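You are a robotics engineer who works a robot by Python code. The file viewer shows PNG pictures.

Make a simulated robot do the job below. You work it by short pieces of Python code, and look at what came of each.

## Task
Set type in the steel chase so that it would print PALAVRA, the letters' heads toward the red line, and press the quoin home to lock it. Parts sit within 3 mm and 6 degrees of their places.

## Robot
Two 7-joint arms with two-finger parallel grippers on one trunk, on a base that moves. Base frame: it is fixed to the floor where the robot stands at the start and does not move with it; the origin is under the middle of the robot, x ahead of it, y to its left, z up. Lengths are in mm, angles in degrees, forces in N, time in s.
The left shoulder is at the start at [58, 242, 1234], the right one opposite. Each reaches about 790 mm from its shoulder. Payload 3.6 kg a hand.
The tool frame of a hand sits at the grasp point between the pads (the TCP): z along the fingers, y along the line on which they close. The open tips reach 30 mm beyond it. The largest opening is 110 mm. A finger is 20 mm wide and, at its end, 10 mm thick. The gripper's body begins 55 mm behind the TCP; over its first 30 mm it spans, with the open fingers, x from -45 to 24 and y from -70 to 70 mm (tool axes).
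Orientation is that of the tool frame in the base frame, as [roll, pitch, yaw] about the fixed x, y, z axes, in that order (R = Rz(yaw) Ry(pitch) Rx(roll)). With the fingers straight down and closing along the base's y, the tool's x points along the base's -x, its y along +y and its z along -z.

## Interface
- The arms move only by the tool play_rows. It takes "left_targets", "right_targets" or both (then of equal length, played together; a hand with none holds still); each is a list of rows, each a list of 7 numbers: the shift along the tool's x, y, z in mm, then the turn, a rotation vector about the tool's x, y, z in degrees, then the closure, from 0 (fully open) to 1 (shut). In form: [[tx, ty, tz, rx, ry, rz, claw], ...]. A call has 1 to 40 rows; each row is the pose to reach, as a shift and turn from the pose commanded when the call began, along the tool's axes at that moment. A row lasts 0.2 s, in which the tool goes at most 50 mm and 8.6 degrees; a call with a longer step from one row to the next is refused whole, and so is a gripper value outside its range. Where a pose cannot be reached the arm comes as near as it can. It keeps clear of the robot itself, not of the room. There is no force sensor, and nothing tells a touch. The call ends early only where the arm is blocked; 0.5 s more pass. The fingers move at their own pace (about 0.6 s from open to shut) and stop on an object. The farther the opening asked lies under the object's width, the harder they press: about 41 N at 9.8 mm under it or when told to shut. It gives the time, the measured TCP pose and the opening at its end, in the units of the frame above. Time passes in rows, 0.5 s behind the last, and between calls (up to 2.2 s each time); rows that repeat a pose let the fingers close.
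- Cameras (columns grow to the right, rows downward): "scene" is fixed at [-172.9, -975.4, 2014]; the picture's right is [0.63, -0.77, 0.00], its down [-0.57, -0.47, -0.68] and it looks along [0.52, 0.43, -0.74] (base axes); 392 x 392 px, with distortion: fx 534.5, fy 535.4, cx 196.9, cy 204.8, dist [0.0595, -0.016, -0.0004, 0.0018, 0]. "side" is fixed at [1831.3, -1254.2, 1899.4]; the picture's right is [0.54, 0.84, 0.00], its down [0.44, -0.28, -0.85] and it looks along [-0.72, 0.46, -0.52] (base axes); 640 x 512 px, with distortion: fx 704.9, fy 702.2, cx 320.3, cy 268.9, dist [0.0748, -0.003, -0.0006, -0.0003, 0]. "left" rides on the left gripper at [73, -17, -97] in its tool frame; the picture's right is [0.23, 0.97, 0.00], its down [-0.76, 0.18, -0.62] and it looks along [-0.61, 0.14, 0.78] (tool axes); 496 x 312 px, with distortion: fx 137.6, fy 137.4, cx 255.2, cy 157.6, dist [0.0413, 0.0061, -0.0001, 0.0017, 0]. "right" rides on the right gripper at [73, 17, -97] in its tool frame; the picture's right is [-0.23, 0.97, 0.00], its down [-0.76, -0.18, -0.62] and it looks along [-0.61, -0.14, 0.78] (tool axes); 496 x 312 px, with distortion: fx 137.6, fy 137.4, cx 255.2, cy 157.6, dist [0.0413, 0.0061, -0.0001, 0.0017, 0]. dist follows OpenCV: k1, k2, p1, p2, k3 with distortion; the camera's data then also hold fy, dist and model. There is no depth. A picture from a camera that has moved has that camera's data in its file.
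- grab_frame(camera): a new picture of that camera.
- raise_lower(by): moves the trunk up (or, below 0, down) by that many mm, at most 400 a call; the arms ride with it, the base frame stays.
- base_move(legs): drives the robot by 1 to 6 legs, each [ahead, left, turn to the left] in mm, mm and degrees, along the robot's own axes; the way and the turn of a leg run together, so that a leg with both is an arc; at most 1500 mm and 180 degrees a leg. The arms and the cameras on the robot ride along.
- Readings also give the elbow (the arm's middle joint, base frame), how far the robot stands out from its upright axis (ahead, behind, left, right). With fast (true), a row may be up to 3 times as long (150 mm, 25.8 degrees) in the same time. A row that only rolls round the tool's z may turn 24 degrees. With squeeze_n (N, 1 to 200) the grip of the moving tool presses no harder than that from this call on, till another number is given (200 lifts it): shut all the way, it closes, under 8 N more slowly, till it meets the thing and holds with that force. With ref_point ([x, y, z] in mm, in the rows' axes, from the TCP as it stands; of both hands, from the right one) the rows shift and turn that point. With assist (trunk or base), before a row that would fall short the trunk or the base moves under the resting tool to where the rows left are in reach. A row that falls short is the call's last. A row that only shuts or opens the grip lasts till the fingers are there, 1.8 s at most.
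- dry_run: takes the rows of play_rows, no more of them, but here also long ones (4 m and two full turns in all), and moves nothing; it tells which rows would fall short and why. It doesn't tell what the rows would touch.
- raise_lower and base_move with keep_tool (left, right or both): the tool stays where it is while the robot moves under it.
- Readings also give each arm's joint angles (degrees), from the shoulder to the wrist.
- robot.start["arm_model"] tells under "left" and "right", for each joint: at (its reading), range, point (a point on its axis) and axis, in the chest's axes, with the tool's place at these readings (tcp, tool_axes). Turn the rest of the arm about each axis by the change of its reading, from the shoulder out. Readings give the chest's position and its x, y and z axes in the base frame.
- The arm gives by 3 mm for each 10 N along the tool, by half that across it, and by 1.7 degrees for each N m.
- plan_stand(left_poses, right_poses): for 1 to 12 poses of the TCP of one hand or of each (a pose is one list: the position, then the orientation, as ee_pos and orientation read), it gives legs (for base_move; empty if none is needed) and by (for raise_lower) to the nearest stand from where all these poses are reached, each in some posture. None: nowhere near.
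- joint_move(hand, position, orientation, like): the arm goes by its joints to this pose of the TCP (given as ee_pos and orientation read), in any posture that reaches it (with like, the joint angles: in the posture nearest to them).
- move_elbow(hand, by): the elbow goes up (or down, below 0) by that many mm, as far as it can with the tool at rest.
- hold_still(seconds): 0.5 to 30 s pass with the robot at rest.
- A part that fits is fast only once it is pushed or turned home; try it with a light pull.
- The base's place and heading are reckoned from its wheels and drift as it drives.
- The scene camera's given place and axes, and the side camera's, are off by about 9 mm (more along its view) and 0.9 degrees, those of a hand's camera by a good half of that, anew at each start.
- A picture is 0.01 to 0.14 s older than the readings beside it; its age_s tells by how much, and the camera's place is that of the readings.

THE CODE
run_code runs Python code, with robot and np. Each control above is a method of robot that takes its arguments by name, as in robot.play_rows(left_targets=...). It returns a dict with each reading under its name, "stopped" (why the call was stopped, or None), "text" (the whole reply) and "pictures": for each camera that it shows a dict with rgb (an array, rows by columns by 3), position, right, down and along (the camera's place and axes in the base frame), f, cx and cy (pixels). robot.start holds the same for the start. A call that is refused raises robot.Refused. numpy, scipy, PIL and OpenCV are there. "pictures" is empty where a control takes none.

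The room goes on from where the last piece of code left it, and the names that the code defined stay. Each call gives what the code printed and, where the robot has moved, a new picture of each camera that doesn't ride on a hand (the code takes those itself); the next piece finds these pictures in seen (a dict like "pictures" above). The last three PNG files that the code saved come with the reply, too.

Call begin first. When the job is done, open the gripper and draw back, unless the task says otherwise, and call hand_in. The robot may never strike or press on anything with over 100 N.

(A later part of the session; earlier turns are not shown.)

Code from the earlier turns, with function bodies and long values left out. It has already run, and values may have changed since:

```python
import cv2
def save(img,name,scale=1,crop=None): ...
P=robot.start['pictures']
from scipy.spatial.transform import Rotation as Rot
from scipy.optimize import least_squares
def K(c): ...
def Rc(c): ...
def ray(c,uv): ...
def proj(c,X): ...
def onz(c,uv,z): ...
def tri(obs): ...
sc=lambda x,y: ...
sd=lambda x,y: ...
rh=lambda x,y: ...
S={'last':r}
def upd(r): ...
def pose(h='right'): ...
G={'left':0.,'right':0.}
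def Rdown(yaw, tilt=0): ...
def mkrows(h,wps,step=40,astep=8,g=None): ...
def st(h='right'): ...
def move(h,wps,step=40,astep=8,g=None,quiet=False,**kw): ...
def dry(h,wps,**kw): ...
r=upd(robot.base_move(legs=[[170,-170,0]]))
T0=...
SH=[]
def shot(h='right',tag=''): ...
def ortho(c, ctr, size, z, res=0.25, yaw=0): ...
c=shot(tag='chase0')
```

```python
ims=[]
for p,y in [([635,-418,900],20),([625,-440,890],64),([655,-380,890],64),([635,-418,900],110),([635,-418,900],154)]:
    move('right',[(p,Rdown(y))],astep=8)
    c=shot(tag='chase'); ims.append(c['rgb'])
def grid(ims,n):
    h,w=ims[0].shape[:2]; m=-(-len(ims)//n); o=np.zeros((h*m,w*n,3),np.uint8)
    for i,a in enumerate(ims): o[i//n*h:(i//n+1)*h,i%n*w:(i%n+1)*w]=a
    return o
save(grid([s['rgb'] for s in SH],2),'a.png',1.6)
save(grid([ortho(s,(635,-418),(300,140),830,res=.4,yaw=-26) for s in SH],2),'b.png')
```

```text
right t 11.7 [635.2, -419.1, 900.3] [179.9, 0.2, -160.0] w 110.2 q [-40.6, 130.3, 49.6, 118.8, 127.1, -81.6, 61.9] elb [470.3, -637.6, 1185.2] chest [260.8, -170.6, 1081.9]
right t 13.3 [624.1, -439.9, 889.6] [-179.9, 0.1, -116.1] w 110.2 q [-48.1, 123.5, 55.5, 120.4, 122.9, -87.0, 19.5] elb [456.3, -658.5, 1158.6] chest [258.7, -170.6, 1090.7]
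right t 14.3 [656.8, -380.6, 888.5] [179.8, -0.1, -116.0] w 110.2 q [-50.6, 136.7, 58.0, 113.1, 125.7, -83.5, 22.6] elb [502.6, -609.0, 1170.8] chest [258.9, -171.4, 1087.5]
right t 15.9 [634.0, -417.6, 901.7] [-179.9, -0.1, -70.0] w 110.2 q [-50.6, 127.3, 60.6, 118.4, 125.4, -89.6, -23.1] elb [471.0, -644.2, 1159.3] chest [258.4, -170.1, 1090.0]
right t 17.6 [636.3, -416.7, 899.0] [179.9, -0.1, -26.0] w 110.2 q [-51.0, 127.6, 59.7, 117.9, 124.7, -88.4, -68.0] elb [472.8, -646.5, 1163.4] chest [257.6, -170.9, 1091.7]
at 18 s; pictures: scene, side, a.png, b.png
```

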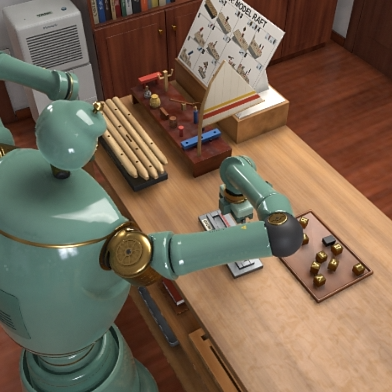

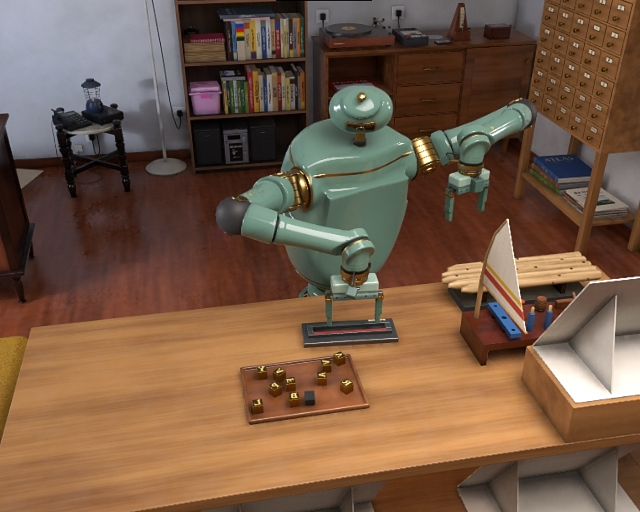

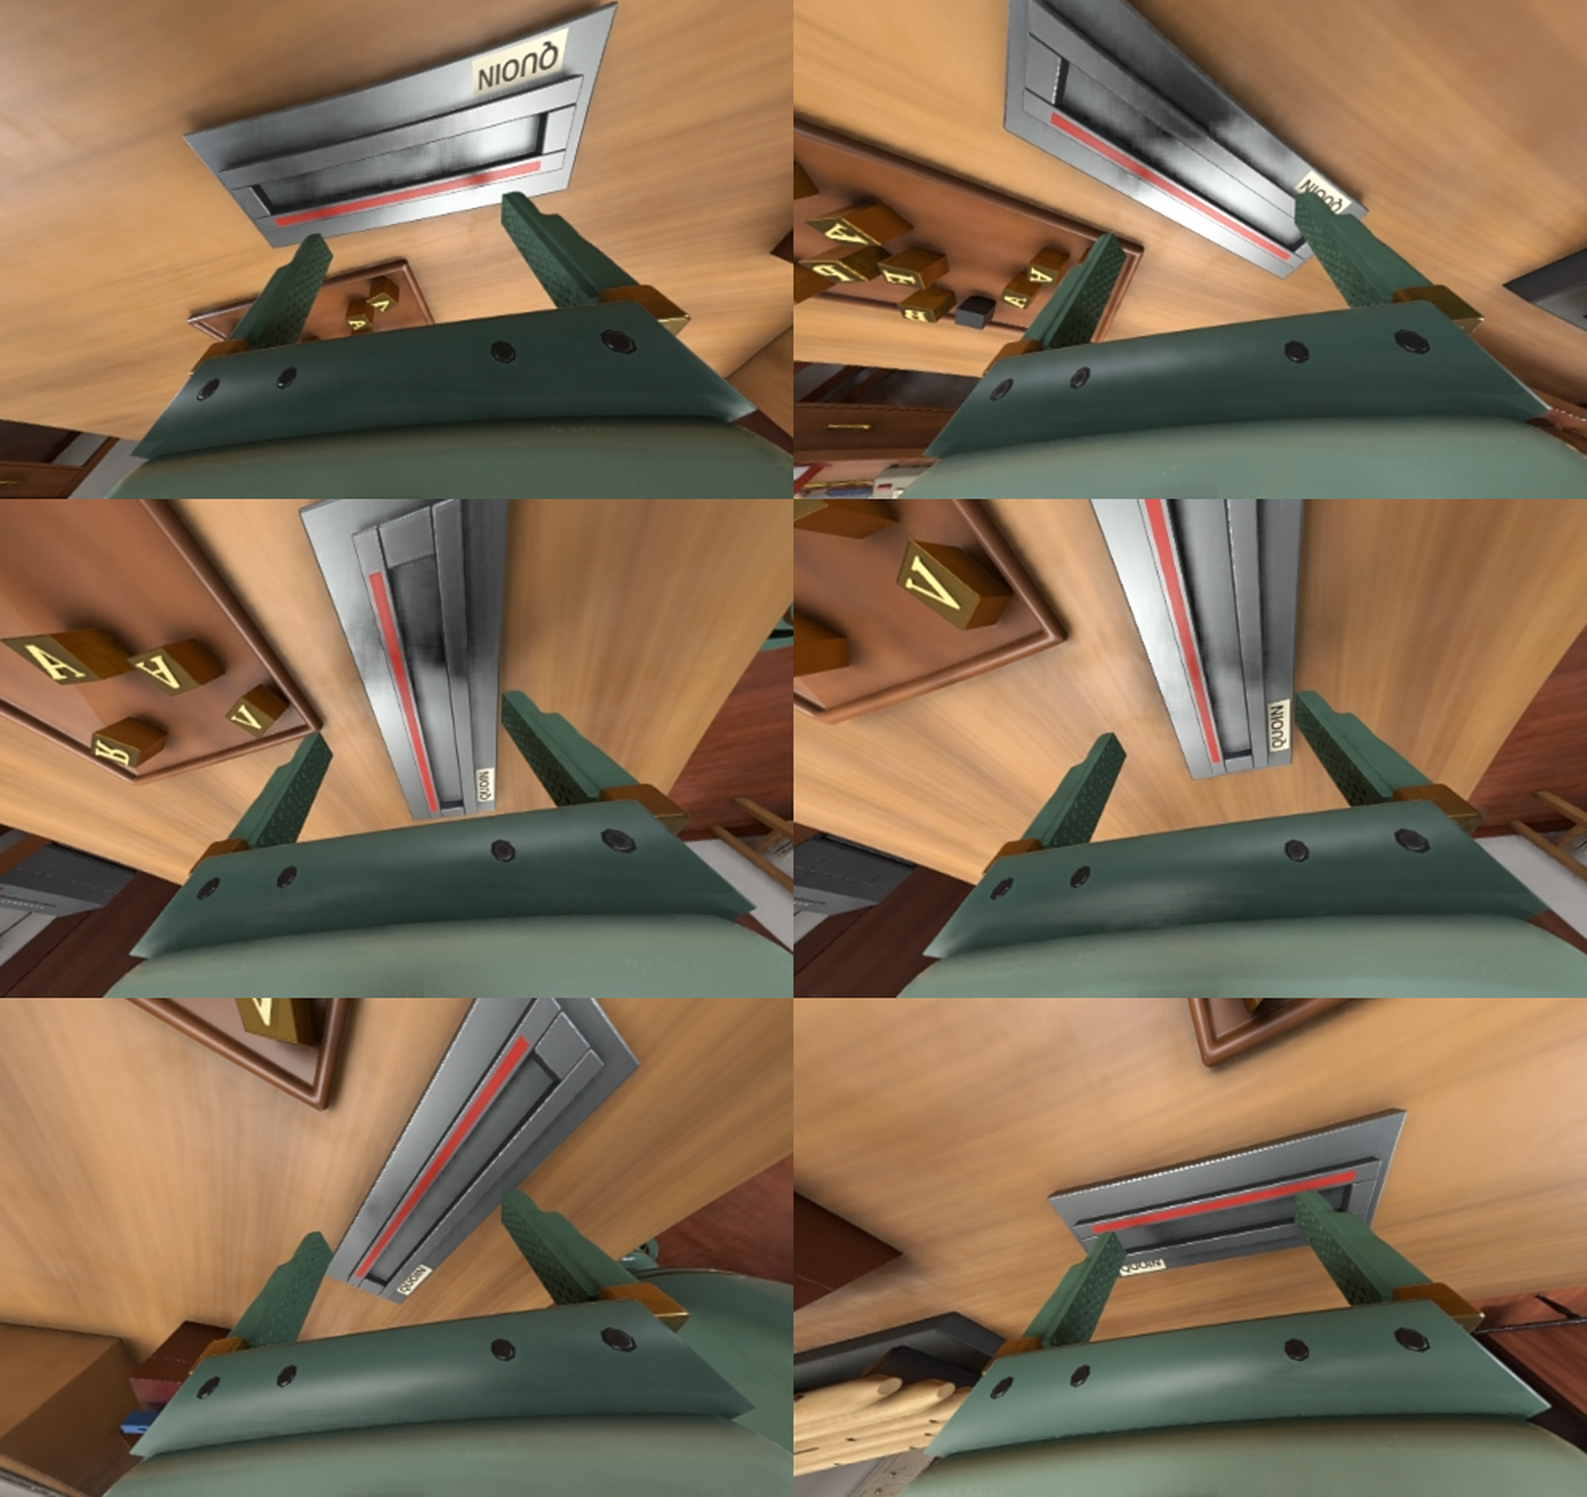

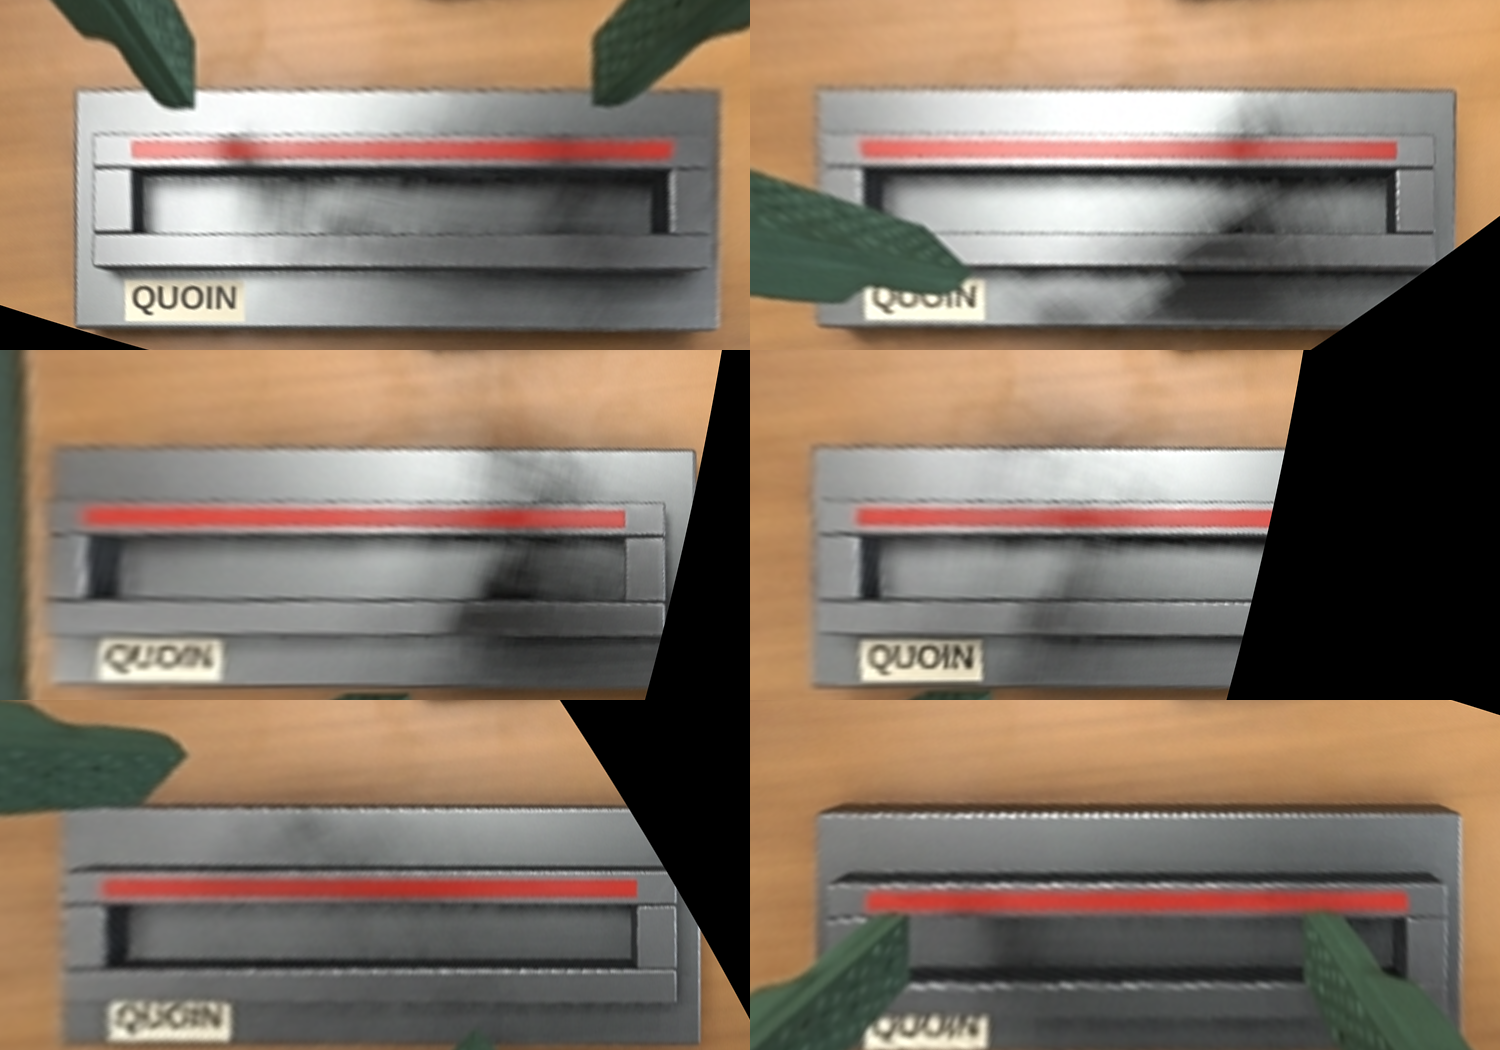

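```python
n0=len(SH)
for p,y in [([700,-520,930],154),([740,-620,930],154),([740,-640,920],110),([760,-560,920],64),([730,-660,920],64),([780,-580,920],20),([790,-570,915],-22),([760,-690,915],-22)]:
    move('right',[(p,Rdown(y))],astep=8)
    c=shot(tag='tray')
save(grid([s['rgb'] for s in SH[n0:]],2),'a.png',1.6)
save(grid([ortho(s,(753,-633),(320,220),845,res=.5,yaw=-21) for s in SH[n0:]],2),'b.png')
```

```text
right t 18.9 [700.5, -520.1, 931.1] [-180.0, 0.0, -26.1] w 110.2 q [-48.9, 122.2, 60.0, 98.1, 132.8, -97.7, -88.8] elb [450.0, -663.8, 1157.0] chest [257.8, -171.1, 1090.8]
right t 20.0 [738.7, -619.5, 930.5] [-179.8, 0.1, -26.0] w 110.2 q [-52.1, 121.8, 60.8, 76.6, 135.5, -101.3, -108.2] elb [455.2, -668.6, 1139.6] chest [259.8, -170.3, 1087.1]
right t 21.5 [740.1, -640.9, 918.4] [-179.9, -0.2, -69.9] w 110.2 q [-48.2, 123.0, 51.1, 73.7, 137.1, -95.2, -71.5] elb [449.8, -660.9, 1153.1] chest [260.0, -170.4, 1087.1]
right t 23.2 [761.6, -558.5, 919.6] [179.7, -0.1, -116.0] w 110.2 q [-44.0, 134.5, 42.3, 77.1, 143.1, -87.2, -20.5] elb [490.2, -623.5, 1181.6] chest [260.1, -170.7, 1084.3]
right t 24.3 [729.3, -660.5, 919.6] [-179.9, 0.0, -115.9] w 110.2 q [-40.7, 123.1, 39.6, 74.0, 140.6, -91.2, -31.1] elb [444.0, -663.3, 1166.4] chest [260.1, -170.6, 1084.3]
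right t 25.9 [778.3, -581.9, 920.2] [179.8, 0.1, -160.1] w 110.2 q [-46.7, 136.5, 41.8, 68.4, 146.1, -87.9, 17.5] elb [501.5, -614.2, 1176.3] chest [258.9, -171.8, 1085.6]
right t 28.0 [792.4, -567.9, 916.9] [-179.8, -0.1, 158.0] w 110.2 q [-49.1, 139.2, 43.6, 65.3, 146.8, -88.8, 60.0] elb [512.5, -601.0, 1172.1] chest [261.2, -171.2, 1084.4]
right t 29.3 [759.2, -690.5, 913.3] [180.0, 0.1, 158.2] w 110.2 q [-49.0, 128.2, 43.4, 57.7, 145.4, -93.3, 46.0] elb [476.3, -645.2, 1147.7] chest [261.5, -172.1, 1081.0]
at 29 s; pictures: scene, side, a.png, b.png
```

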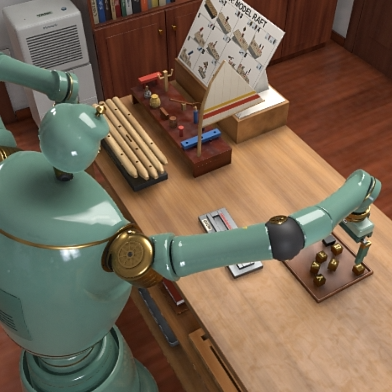

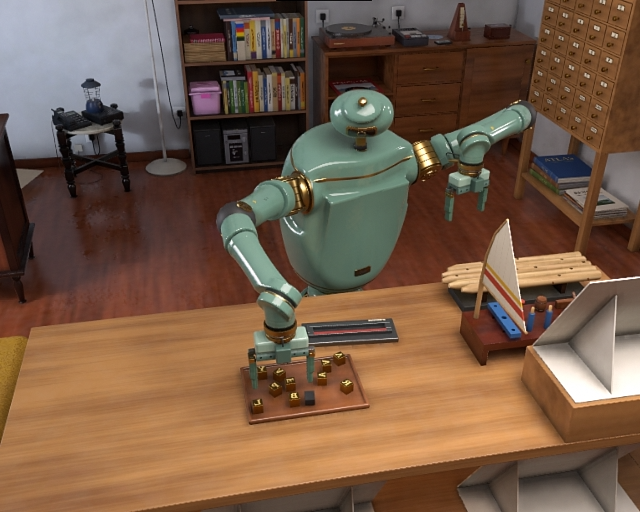

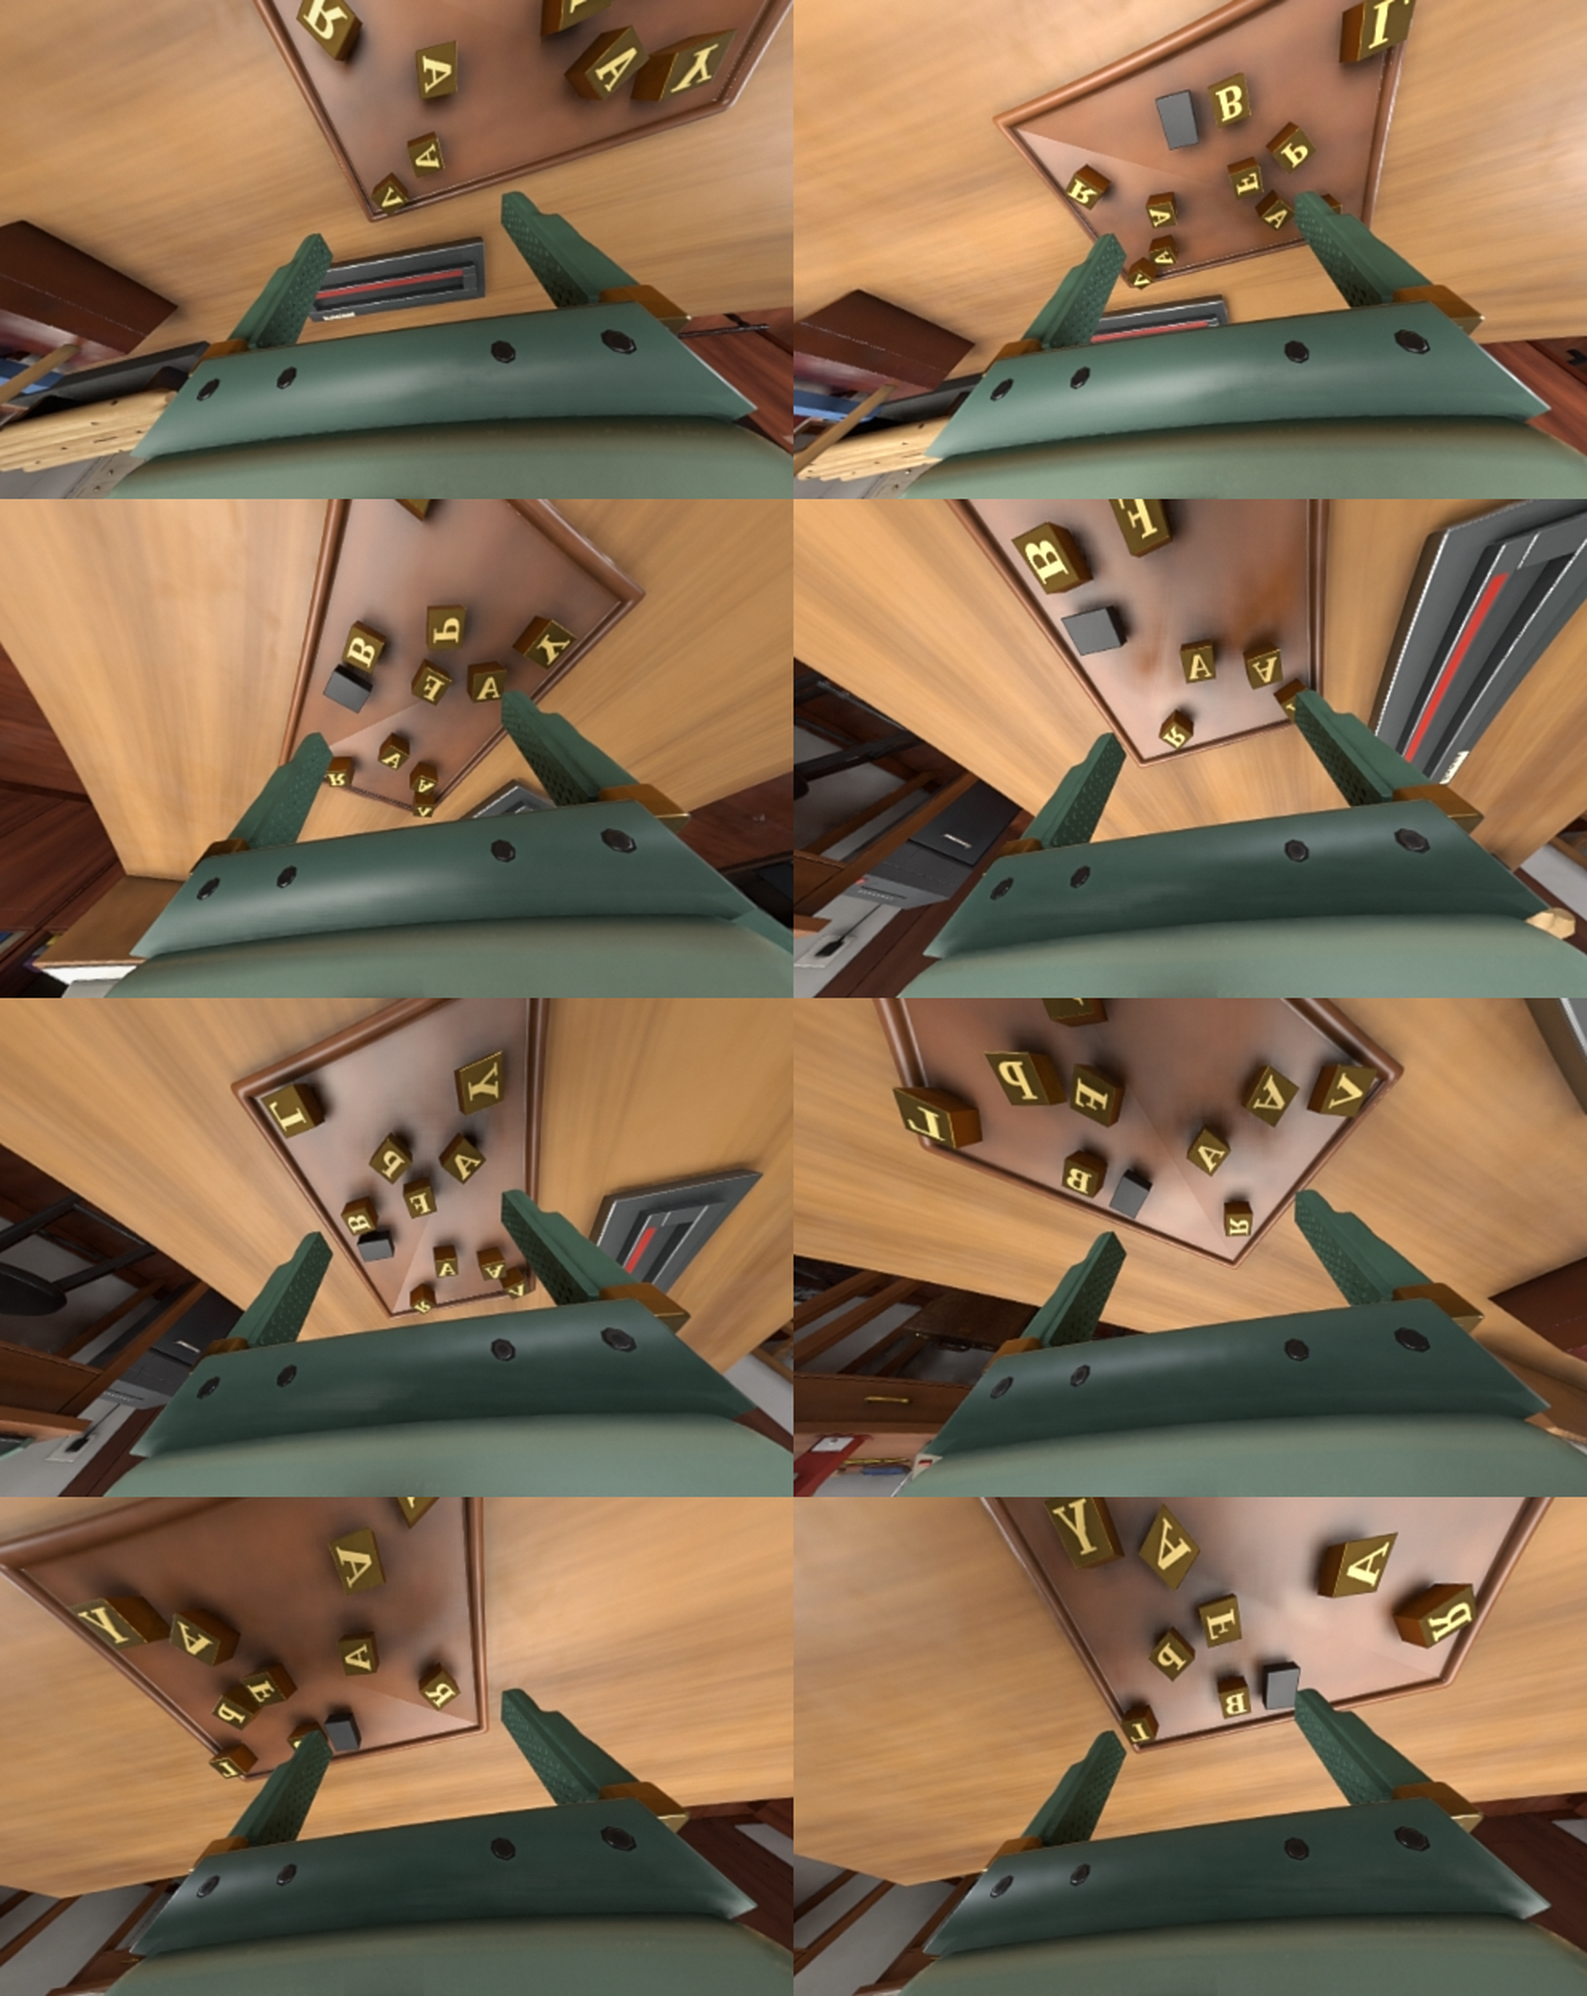

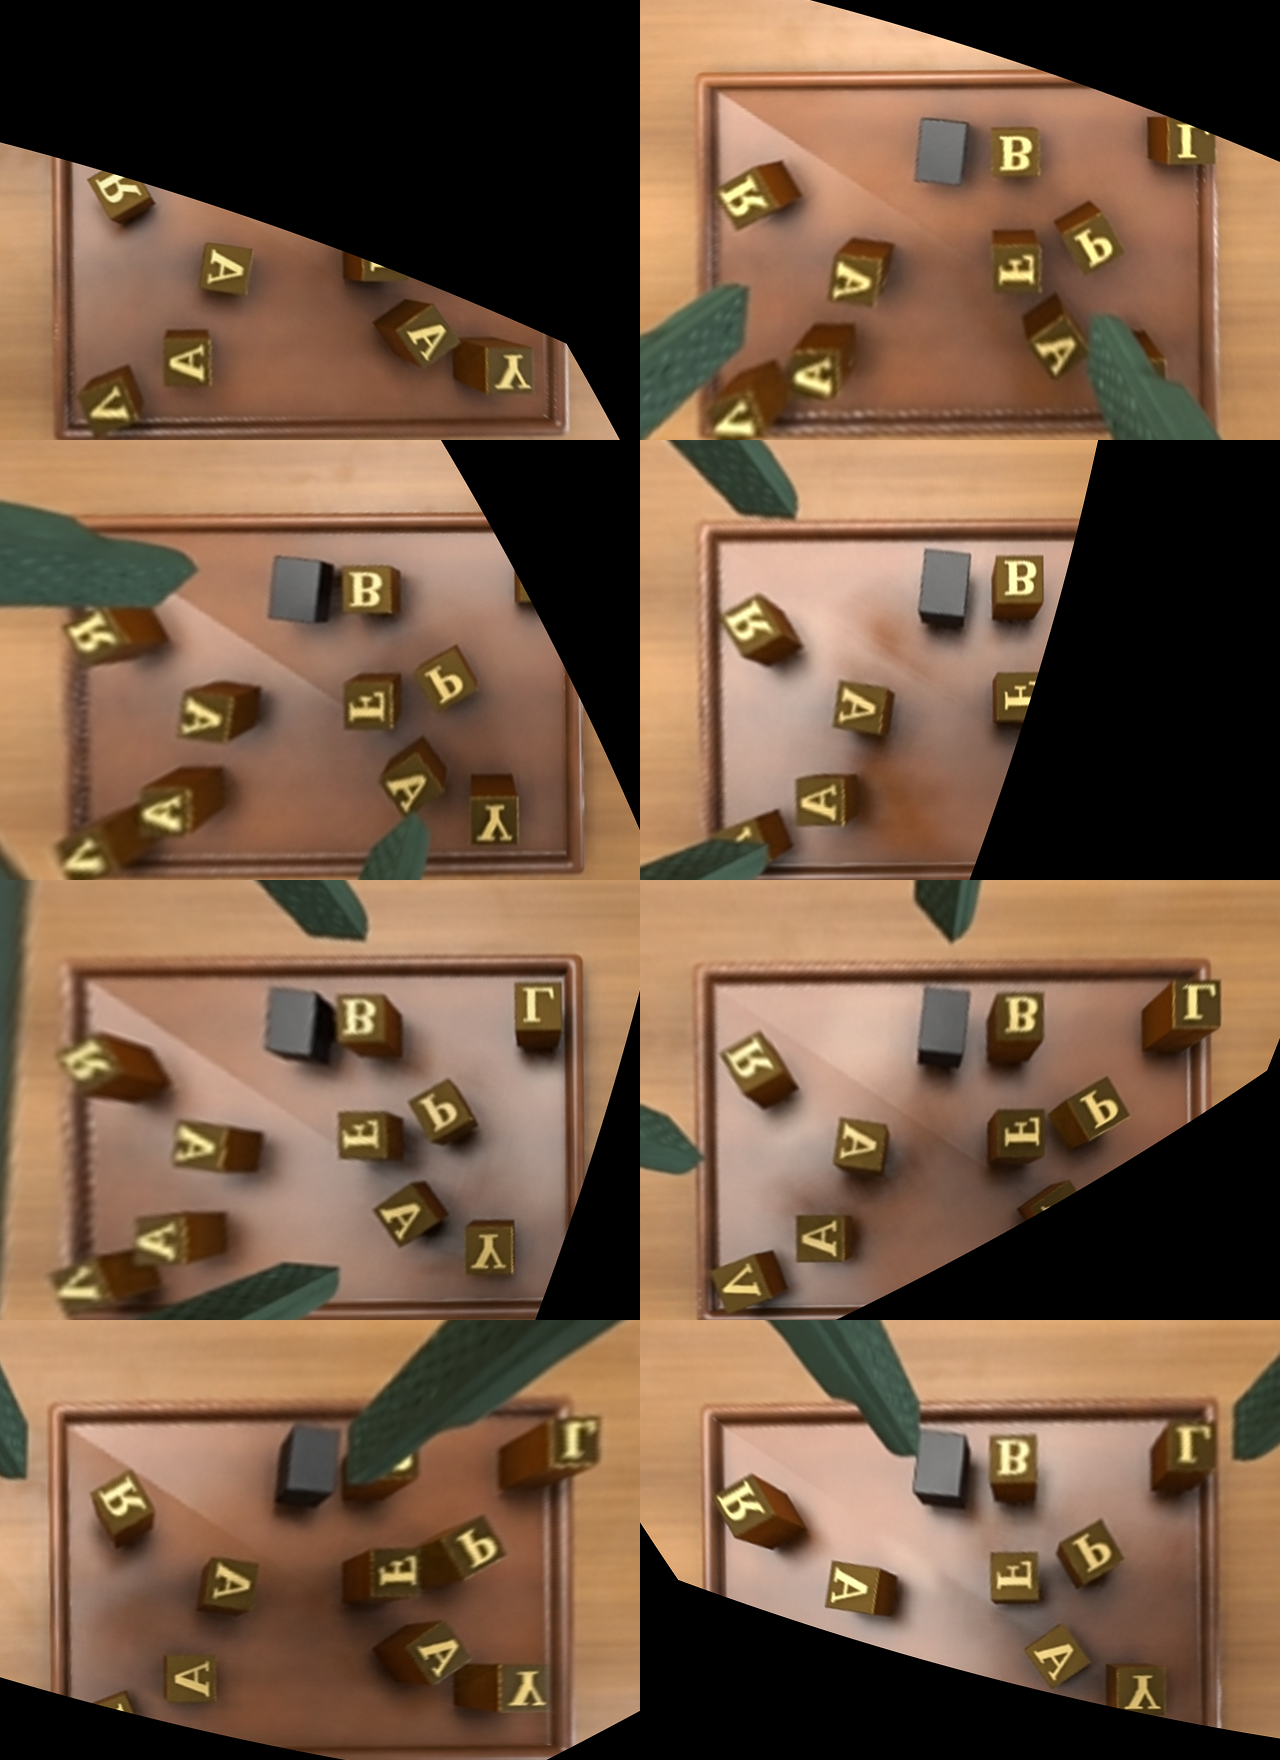

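```python
def o2w(ctr,size,z,res,yaw,jj,ii):
    W,H=int(size[0]/res),int(size[1]/res)
    u=np.array([np.cos(np.radians(yaw)),np.sin(np.radians(yaw))]); v=np.array([-u[1],u[0]])
    xy=np.array(ctr[:2])+((H/2-ii-.5)*res)*u+((W/2-jj-.5)*res)*v
    return np.r_[xy,z]
guess={6:{'a2':(226,269),'a3':(188,362),'V':(108,407),'a1':(427,340),'Y':(511,372)},
7:{'R':(743,199),'a2':(855,283),'a3':(815,375),'B':(1016,153),'E':(1016,270),'P':(1096,247),'a1':(1057,352)},
8:{'R':(90,635),'a2':(203,718),'a3':(163,812),'B':(365,590),'E':(367,707),'P':(447,682),'a1':(407,790),'Y':(495,820)},
9:{'R':(746,621),'a2':(857,707),'a3':(820,802),'B':(1020,578)},
10:{'R':(85,1060),'a2':(196,1145),'B':(358,1017),'E':(360,1135),'P':(440,1112),'a1':(400,1218),'Y':(490,1250),'L':(538,1003)},
11:{'R':(746,1057),'a2':(858,1141),'a3':(820,1237),'V':(740,1284),'B':(1021,1014),'E':(1022,1131),'P':(1103,1105),'L':(1198,1002)},
12:{'R':(120,1497),'a2':(232,1583),'a3':(192,1679),'E':(397,1572),'P':(478,1547),'a1':(438,1656),'Y':(526,1690),'L':(577,1441)},
13:{'R':(740,1501),'a2':(850,1587),'B':(1012,1458),'E':(1014,1576),'P':(1094,1550),'a1':(1055,1658),'L':(1191,1444)}}
def lettermask(o):
    g=o[...,1].astype(float)
    return g
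def letter_centroid(c,X,rad=10.5,res=.2,show=None):
    X=np.array(X,float)
    for it in range(3):
        o=ortho(c,X,(30,30),X[2],res=res).astype(float)
        n=o.shape[0]; jj,ii=np.meshgrid(np.arange(n),np.arange(n))
        m=np.hypot(jj-n/2+.5,ii-n/2+.5)*res<rad
        g=o[...,1]; lo,hi=np.percentile(g[m],[25,97])
        w=np.clip((g-lo)/(hi-lo)-.3,0,1)*m
        X=o2w(X,(30,30),X[2],res,0,(w*jj).sum()/w.sum(),(w*ii).sum()/w.sum())
    return X
OBS=[]
for i,d in guess.items():
    for k,(x,y) in d.items():
        X=o2w((753,-633),(320,220),845,.5,-21,x%640,y%440)
        X2=letter_centroid(SH[i],X)
        OBS.append((i,k,proj(SH[i],X2)[0]))
# red line ends (centres), from the chase orthos
gr={0:{'rl':(132,150),'rr':(672,150)},1:{'rl':(862,149),'rr':(1397,150)},2:{'rl':(85,517),'rr':(625,519)},3:{'rl':(857,517)},4:{'rl':(104,888),'rr':(636,888)},5:{'rl':(868,901),'rr':(1407,902)}}
def red_end(c,X,sgn,yaw=-26):
    res=.2; o=ortho(c,X,(30,20),X[2],res=res,yaw=yaw).astype(float)
    rd=np.clip(o[...,0]-(o[...,1]+o[...,2])/2,0,None)
    n=rd.shape[1]; sl=slice(n//2+15,n//2+50) if sgn<0 else slice(n//2-50,n//2-15)
    pr=rd[:,sl].mean(1); w=np.clip(pr-pr.max()*.3,0,None); i0=(w*np.arange(len(w))).sum()/w.sum()
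    row=rd[int(i0)-6:int(i0)+7].mean(0); lv=row[sl].mean()/2
    if sgn<0: j=np.argmax(row>lv); j0=j-1+(lv-row[j-1])/(row[j]-row[j-1])
    else: j=len(row)-1-np.argmax(row[::-1]>lv); j0=j+(row[j]-lv)/(row[j]-row[j+1])
    return o2w(X,(30,20),X[2],res,yaw,j0,i0)
for i,d in gr.items():
    for k,(x,y) in d.items():
        X=o2w((635,-418),(300,140),830,.4,-26,x%750,y%350)
        X2=red_end(SH[i],X,-1 if k=='rl' else 1)
        OBS.append((i,k,proj(SH[i],X2)[0]))
# nominal mount
for s in SH[:14:3]:
    print(s['R'].inv().apply(s['position']-s['p']), np.round(s['R'].inv().as_matrix()@Rc(s),4).ravel()*1000)
```

```text
[ 72.5  16.9 -96.4] [-226.2 -760.4 -608.7  974.1 -176.3 -141.6    0.4 -625.   780.5]
[ 72.2  18.  -97.8] [-226.6 -762.7 -605.9  974.  -176.8 -141.7    0.9 -622.2  782.9]
[ 72.4  17.2 -94.9] [-225.  -761.3 -608.1  974.3 -174.3 -142.3    2.3 -624.6  781. ]
[ 74.1  17.3 -97.1] [-227.  -761.3 -607.4  973.9 -179.3 -139.2   -2.9 -623.2  782. ]
[ 73.1  17.1 -97.1] [-228.7 -762.8 -605.   973.6 -178.1 -143.4    1.5 -621.7  783.3]
at 29 s; pictures: none, as the robot has not moved
```

```python
def orth(M):
    U,_,Vt=np.linalg.svd(M); return U@Vt
ts=np.array([s['R'].inv().apply(s['position']-s['p']) for s in SH]); print(ts.mean(0),ts.std(0))
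Rm=Rot.from_matrix([orth(s['R'].inv().as_matrix()@Rc(s)) for s in SH]).mean()
tm=np.array([73,17,-97.])
print(Rm.as_matrix()*1000)
def toolpose(s):
    # average of TCP reading and picture reading
    Rp=Rot.from_matrix(orth(Rc(s)))*Rm.inv()
    R=Rot.concatenate([Rp,s['R']]).mean()
    p=(s['p']+s['position']-R.apply(tm))/2
    return p,R
def cam(s,m=None,d=None):
    m=MC if m is None else m
    if 'tp' not in s: s['tp']=toolpose(s)
    p,R=s['tp']
    if d is None: d=s.get('d')
    if d is not None: p=p+d[:3]; R=Rot.from_rotvec(np.radians(d[3:]))*R
    c=dict(s); c['position']=p+R.apply(tm+m[:3]); M=(R*Rm*Rot.from_rotvec(np.radians(m[3:6]))).as_matrix()
    c['right'],c['down'],c['along']=M.T
    return c
def bundle(OBS,zgroups,m0,sp=.5,sr=.12,spx=.25,extra=None):
    keys=sorted({k for _,k,_ in OBS}); views=sorted({i for i,_,_ in OBS})
    X0=[]
    for k in keys:
        ob=[(cam(SH[i],m0,np.zeros(6)),uv) for i,kk,uv in OBS if kk==k]
        X0.append(tri(ob)[0] if len(ob)>1 else onz(ob[0][0],ob[0][1],840)[0])
    x0=np.r_[m0,np.ravel(X0),np.zeros(6*len(views))]
    byv={i:([keys.index(k) for ii,k,_ in OBS if ii==i],np.array([uv for ii,_,uv in OBS if ii==i])) for i in views}
    def f(x):
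        m=x[:6]; X=x[6:6+3*len(keys)].reshape(-1,3); D=x[6+3*len(keys):].reshape(-1,6)
        o=[]
        for n,i in enumerate(views):
            o.append(((proj(cam(SH[i],m,D[n]),X[byv[i][0]])-byv[i][1])/spx).ravel())
        o+=[D[:,:3].ravel()/sp,D[:,3:].ravel()/sr,m[:3]/4,m[3:]/.5]
        for g in zgroups:
            z=X[[keys.index(k) for k in g if k in keys],2]; o.append((z-z.mean())/.1)
        if extra: o.append(extra(m))
        return np.concatenate(o)
    s=least_squares(f,x0,loss='soft_l1',f_scale=2)
    x=s.x; n=2*len(OBS); cov=np.linalg.inv(s.jac.T@s.jac)
    print('rms px',np.sqrt(np.mean(s.fun[:n]**2))*spx,'mount',np.round(x[:6],2).tolist(),'sd',np.round(np.sqrt(np.diag(cov))[:6],2).tolist())
    return x[:6],dict(zip(keys,x[6:6+3*len(keys)].reshape(-1,3))),dict(zip(views,x[6+3*len(keys):].reshape(-1,6)))
LET=['P','a1','a2','a3','L','V','R','B','E','Y']
MC,PT,DV=bundle(OBS,[LET,['rl','rr']],np.zeros(6))
for k in PT: print(k,PT[k])
for i in DV: SH[i]['d']=DV[i]; print(i,np.round(DV[i],2).tolist())
```

```text
[ 72.8  17.1 -96.7] [0.8 0.9 0.8]
[[-226.5 -761.5 -607.3]
 [ 974.  -177.  -141.3]
 [   0.1 -623.6  781.8]]
rms px 0.1065435358357572 mount [-0.71, -0.53, 0.25, 0.16, 0.05, 0.32] sd [0.42, 0.36, 3.99, 0.12, 0.13, 0.15]
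B [ 775.6 -670.9  858.8]
E [ 723.6 -651.8  858.8]
L [ 752.6 -746.9  858.8]
P [ 721.7 -689.2  858.8]
R [ 802.  -546.5  858.8]
V [ 705.7 -505.4  858.8]
Y [ 653.6 -686.4  858.8]
a1 [ 683.9 -655.9  858.8]
a2 [ 748.7 -579.7  858.8]
a3 [ 711.9 -546.8  858.8]
rl [ 674.1 -340.3  852.1]
rr [ 590.9 -507.3  852.1]
0 [0.26, 0.06, -0.4, 0.03, -0.03, -0.02]
1 [-0.12, 0.34, 0.17, 0.04, -0.0, -0.0]
2 [0.25, -0.16, 0.25, 0.01, -0.02, 0.05]
3 [-0.32, -0.07, -0.2, -0.01, 0.01, 0.01]
4 [0.22, -0.13, 0.27, -0.01, -0.01, -0.07]
5 [-0.29, -0.03, -0.11, -0.0, 0.01, 0.01]
6 [-0.17, 0.16, 0.28, 0.03, 0.0, 0.08]
7 [0.4, -0.08, -0.6, -0.02, -0.03, 0.01]
8 [0.04, 0.44, -0.02, 0.06, -0.03, 0.06]
9 [0.14, -0.04, 0.2, -0.02, 0.0, -0.03]
10 [-0.52, -0.35, 0.09, 0.03, 0.01, 0.05]
11 [0.3, 0.21, 0.49, -0.08, -0.0, -0.09]
12 [-0.38, -0.46, -0.52, 0.05, 0.01, 0.02]
13 [0.16, 0.11, 0.0, 0.03, 0.01, -0.09]
at 29 s; pictures: none, as the robot has not moved
```

```python
n0=len(SH)
def Rt(yaw,rx=0,ry=0): return Rdown(yaw)*Rot.from_rotvec(np.radians([rx,ry,0]))
move('right',[([740,-620,960],Rdown(0))])
for p,R in [([720,-600,950],Rt(0,0,30)),([720,-600,950],Rt(0,0,-30)),([730,-600,960],Rt(20,30,0)),([730,-640,960],Rt(20,-30,0)),([720,-620,950],Rt(90,0,30)),([720,-620,950],Rt(90,0,-25))]:
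    t=dry('right',[(p,R)])
    if 'every row' not in t: print(t); continue
    move('right',[(p,R)],astep=8)
    c=shot(tag='tilt')
move('right',[([700,-560,960],Rdown(64))])
save(grid([s['rgb'] for s in SH[n0:]],2),'a.png',1.6)
save(grid([ortho(cam(s),(740,-625),(320,220),858.8,res=.5,yaw=-21) for s in SH[n0:]],2),'b.png')
```

```text
right t 30.4 [740.6, -621.6, 960.6] [-179.9, 0.0, -180.0] w 110.2 q [-41.4, 125.4, 48.0, 75.4, 142.3, -99.3, 42.5] elb [453.1, -652.4, 1173.9] chest [258.0, -171.7, 1085.9]
right hand would fall short: row 4 (row 4: joint 5 at its end (1 is at the shoulder); short by 7.0 mm and 7.0 degrees; another posture of the arm reaches the last pose; with assist the robot looks for a place from which the rows are in reach)
right t 32.1 [720.2, -598.7, 950.6] [179.8, 29.9, 179.7] w 110.2 q [-33.3, 102.9, 47.9, 109.4, 101.8, -71.3, 53.3] elb [356.7, -713.5, 1129.6] chest [260.0, -170.3, 1088.1]
right t 33.8 [727.9, -601.1, 959.2] [-149.9, 0.2, -160.1] w 110.2 q [-34.7, 128.4, 41.2, 100.1, 112.5, -98.1, 51.3] elb [451.7, -646.1, 1201.7] chest [260.4, -171.3, 1086.0]
right hand would fall short: row 8 (row 8: joint 1, 5 at its end (1 is at the shoulder); short by 4.0 mm and 5.0 degrees; another posture of the arm reaches the last pose; with assist the robot looks for a place from which the rows are in reach)
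right t 36.2 [721.4, -618.7, 951.1] [180.0, -30.2, -89.8] w 110.2 q [-41.8, 128.4, 47.8, 92.7, 120.7, -111.6, -20.0] elb [465.5, -643.3, 1181.0] chest [260.0, -170.2, 1084.5]
right t 38.1 [718.5, -620.4, 948.7] [179.8, 25.3, -90.1] w 110.2 q [-51.3, 115.8, 62.1, 68.7, 160.6, -105.9, -55.8] elb [431.3, -684.3, 1129.0] chest [263.2, -171.3, 1080.6]
right t 39.6 [700.9, -560.5, 960.2] [-179.6, -0.3, -116.4] w 110.2 q [-35.8, 121.4, 49.6, 94.4, 139.3, -100.2, -5.2] elb [433.1, -667.3, 1176.2] chest [263.4, -171.3, 1080.5]
at 40 s; pictures: scene, side, a.png, b.png
```

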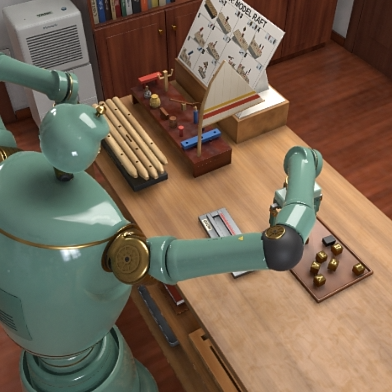

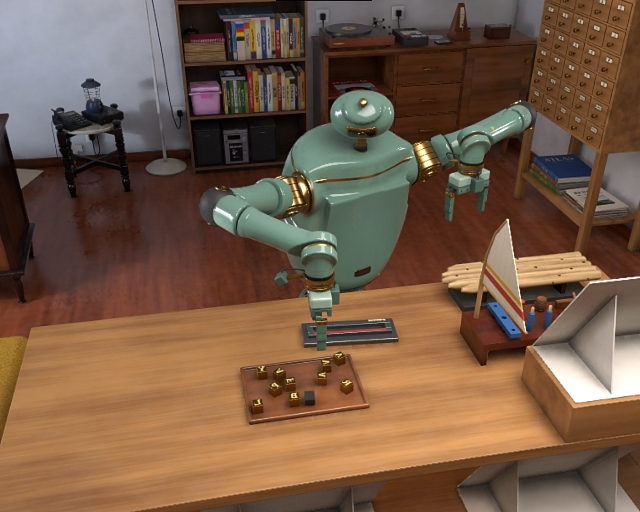

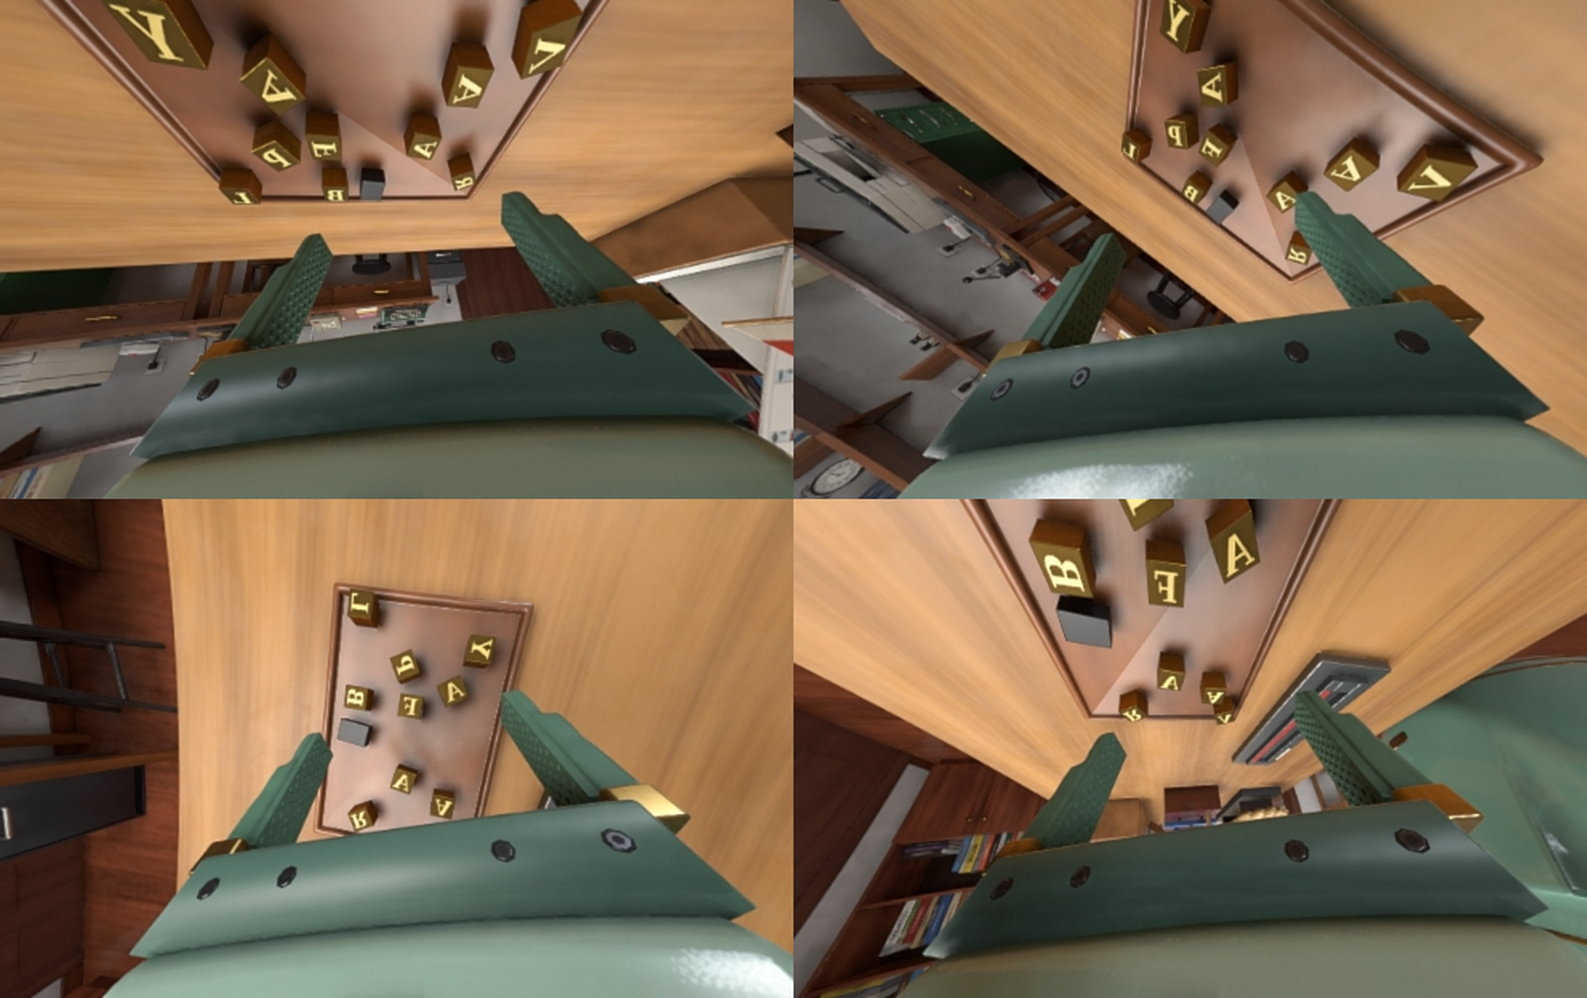

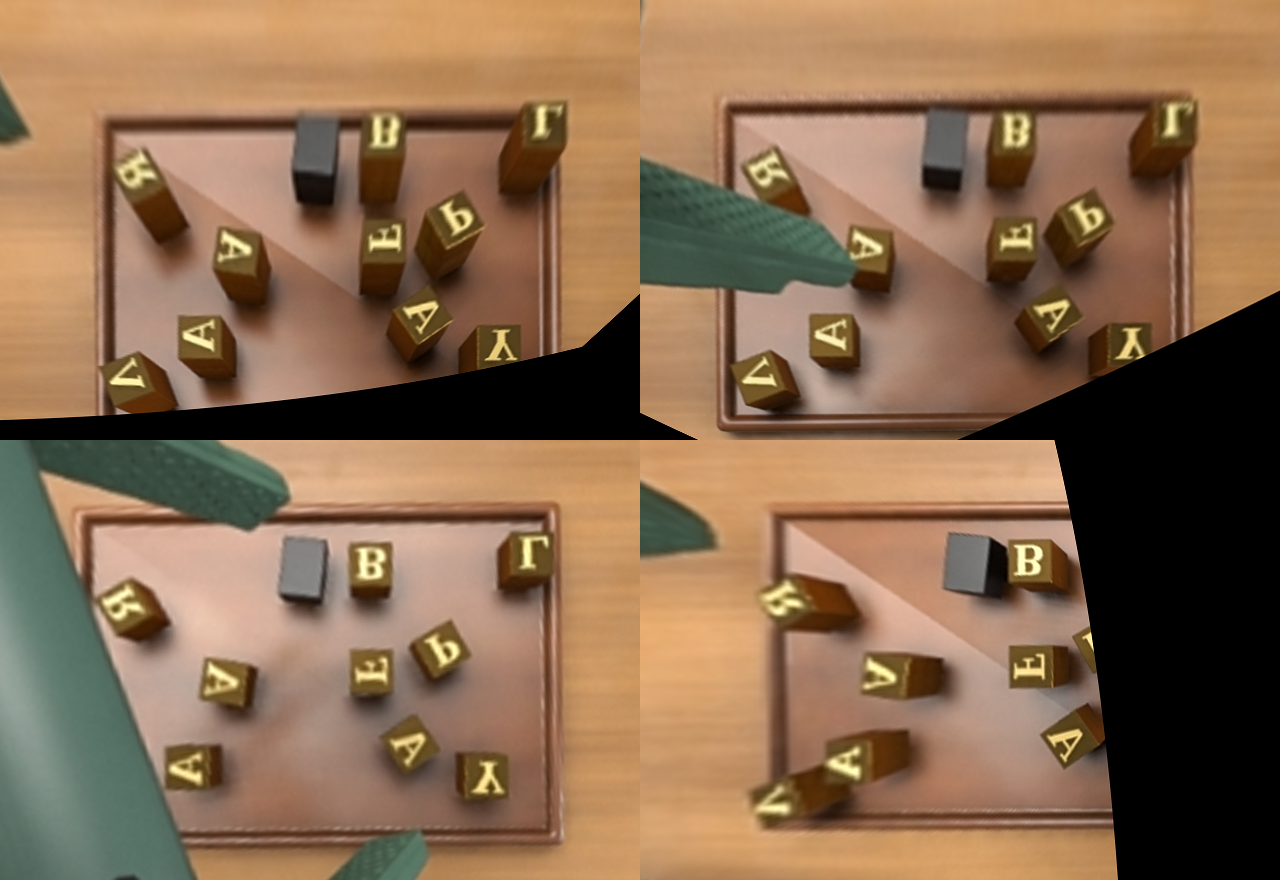

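```python
guess2={14:{'R':(135,172),'a2':(236,247),'a3':(200,337),'V':(126,375),'B':(386,133),'E':(385,239),'P':(458,215),'a1':(423,314),'Y':(500,344),'L':(546,121)},
15:{'R':(766,169),'a3':(832,335),'V':(757,374),'B':(1016,131),'E':(1016,236),'P':(1089,213),'a1':(1055,313),'L':(1177,120)},
16:{'R':(120,602),'a2':(222,680),'a3':(187,768),'B':(370,564),'E':(371,671),'P':(443,648),'a1':(410,746),'Y':(488,778),'L':(533,553)},
17:{'a2':(880,676),'a3':(845,764),'B':(1028,560),'E':(1030,667),'a1':(1068,743)}}
OBS=[o for o in OBS if o[0]<14]
for i,d in guess2.items():
    c=cam(SH[i])
    for k,(x,y) in d.items():
        X=o2w((740,-625),(320,220),858.8,.5,-21,x%640,y%440)
        OBS.append((i,k,proj(c,letter_centroid(c,X,rad=9.5))[0]))
MC,PT,DV=bundle(OBS,[LET,['rl','rr']],MC)
for k in PT: print(k,PT[k])
for i in DV: SH[i]['d']=DV[i]; print(i,np.round(DV[i],2).tolist())
zc=PT['rl'][2]; cc=(PT['rl']+PT['rr'])/2; dd=PT['rl']-PT['rr']; print(cc,np.linalg.norm(dd),np.degrees(np.arctan2(dd[1],dd[0])))
CY=np.degrees(np.arctan2(dd[1],dd[0]))-90
U=np.array([np.cos(np.radians(CY)),np.sin(np.radians(CY)),0]); V=np.array([-U[1],U[0],0])
save(grid([ortho(cam(s),cc-U*17,(240,80),zc,res=.2,yaw=CY) for s in (SH[0],SH[2],SH[4],SH[5])],1),'a.png')
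```

```text
rms px 0.11966503551282495 mount [-0.61, -0.59, 8.53, 0.11, 0.12, 0.33] sd [0.37, 0.33, 0.72, 0.09, 0.12, 0.13]
B [ 775.4 -670.9  850.5]
E [ 723.5 -651.9  850.5]
L [ 752.5 -746.9  850.4]
P [ 721.6 -689.3  850.5]
R [ 801.8 -546.6  850.5]
V [ 705.4 -505.4  850.4]
Y [ 653.4 -686.6  850.4]
a1 [ 683.8 -656.   850.6]
a2 [ 748.6 -579.8  850.4]
a3 [ 711.6 -546.8  850.4]
rl [ 674.  -340.3  843.9]
rr [ 590.9 -507.2  844. ]
0 [0.16, 0.04, -0.37, 0.02, -0.02, -0.01]
1 [-0.17, 0.22, 0.18, 0.02, 0.0, 0.0]
2 [0.29, -0.18, 0.21, 0.0, -0.02, 0.04]
3 [-0.29, -0.09, -0.2, -0.01, 0.02, 0.01]
4 [0.26, -0.07, 0.27, -0.01, -0.01, -0.08]
5 [-0.25, 0.09, -0.1, 0.01, 0.01, 0.01]
6 [-0.22, 0.09, 0.27, 0.06, -0.01, 0.07]
7 [0.37, -0.09, -0.72, -0.02, -0.03, 0.01]
8 [-0.0, 0.36, -0.13, 0.05, -0.03, 0.07]
9 [0.09, -0.18, 0.1, -0.02, 0.01, -0.03]
10 [-0.57, -0.5, -0.06, 0.01, 0.02, 0.07]
11 [0.08, 0.03, 0.48, -0.07, 0.02, -0.06]
12 [-0.59, -0.49, -0.45, 0.06, 0.04, 0.03]
13 [0.01, -0.03, -0.19, 0.02, 0.02, -0.08]
14 [0.17, 0.49, -0.27, 0.02, -0.05, 0.06]
15 [0.8, 0.73, 0.42, 0.02, -0.09, -0.02]
16 [-0.41, -0.27, -0.12, -0.03, 0.03, -0.07]
17 [0.3, -0.03, 0.68, 0.05, -0.02, -0.01]
[ 632.5 -423.8  843.9] 186.4183976671048 63.55185854142803
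at 40 s; pictures: a.png
```

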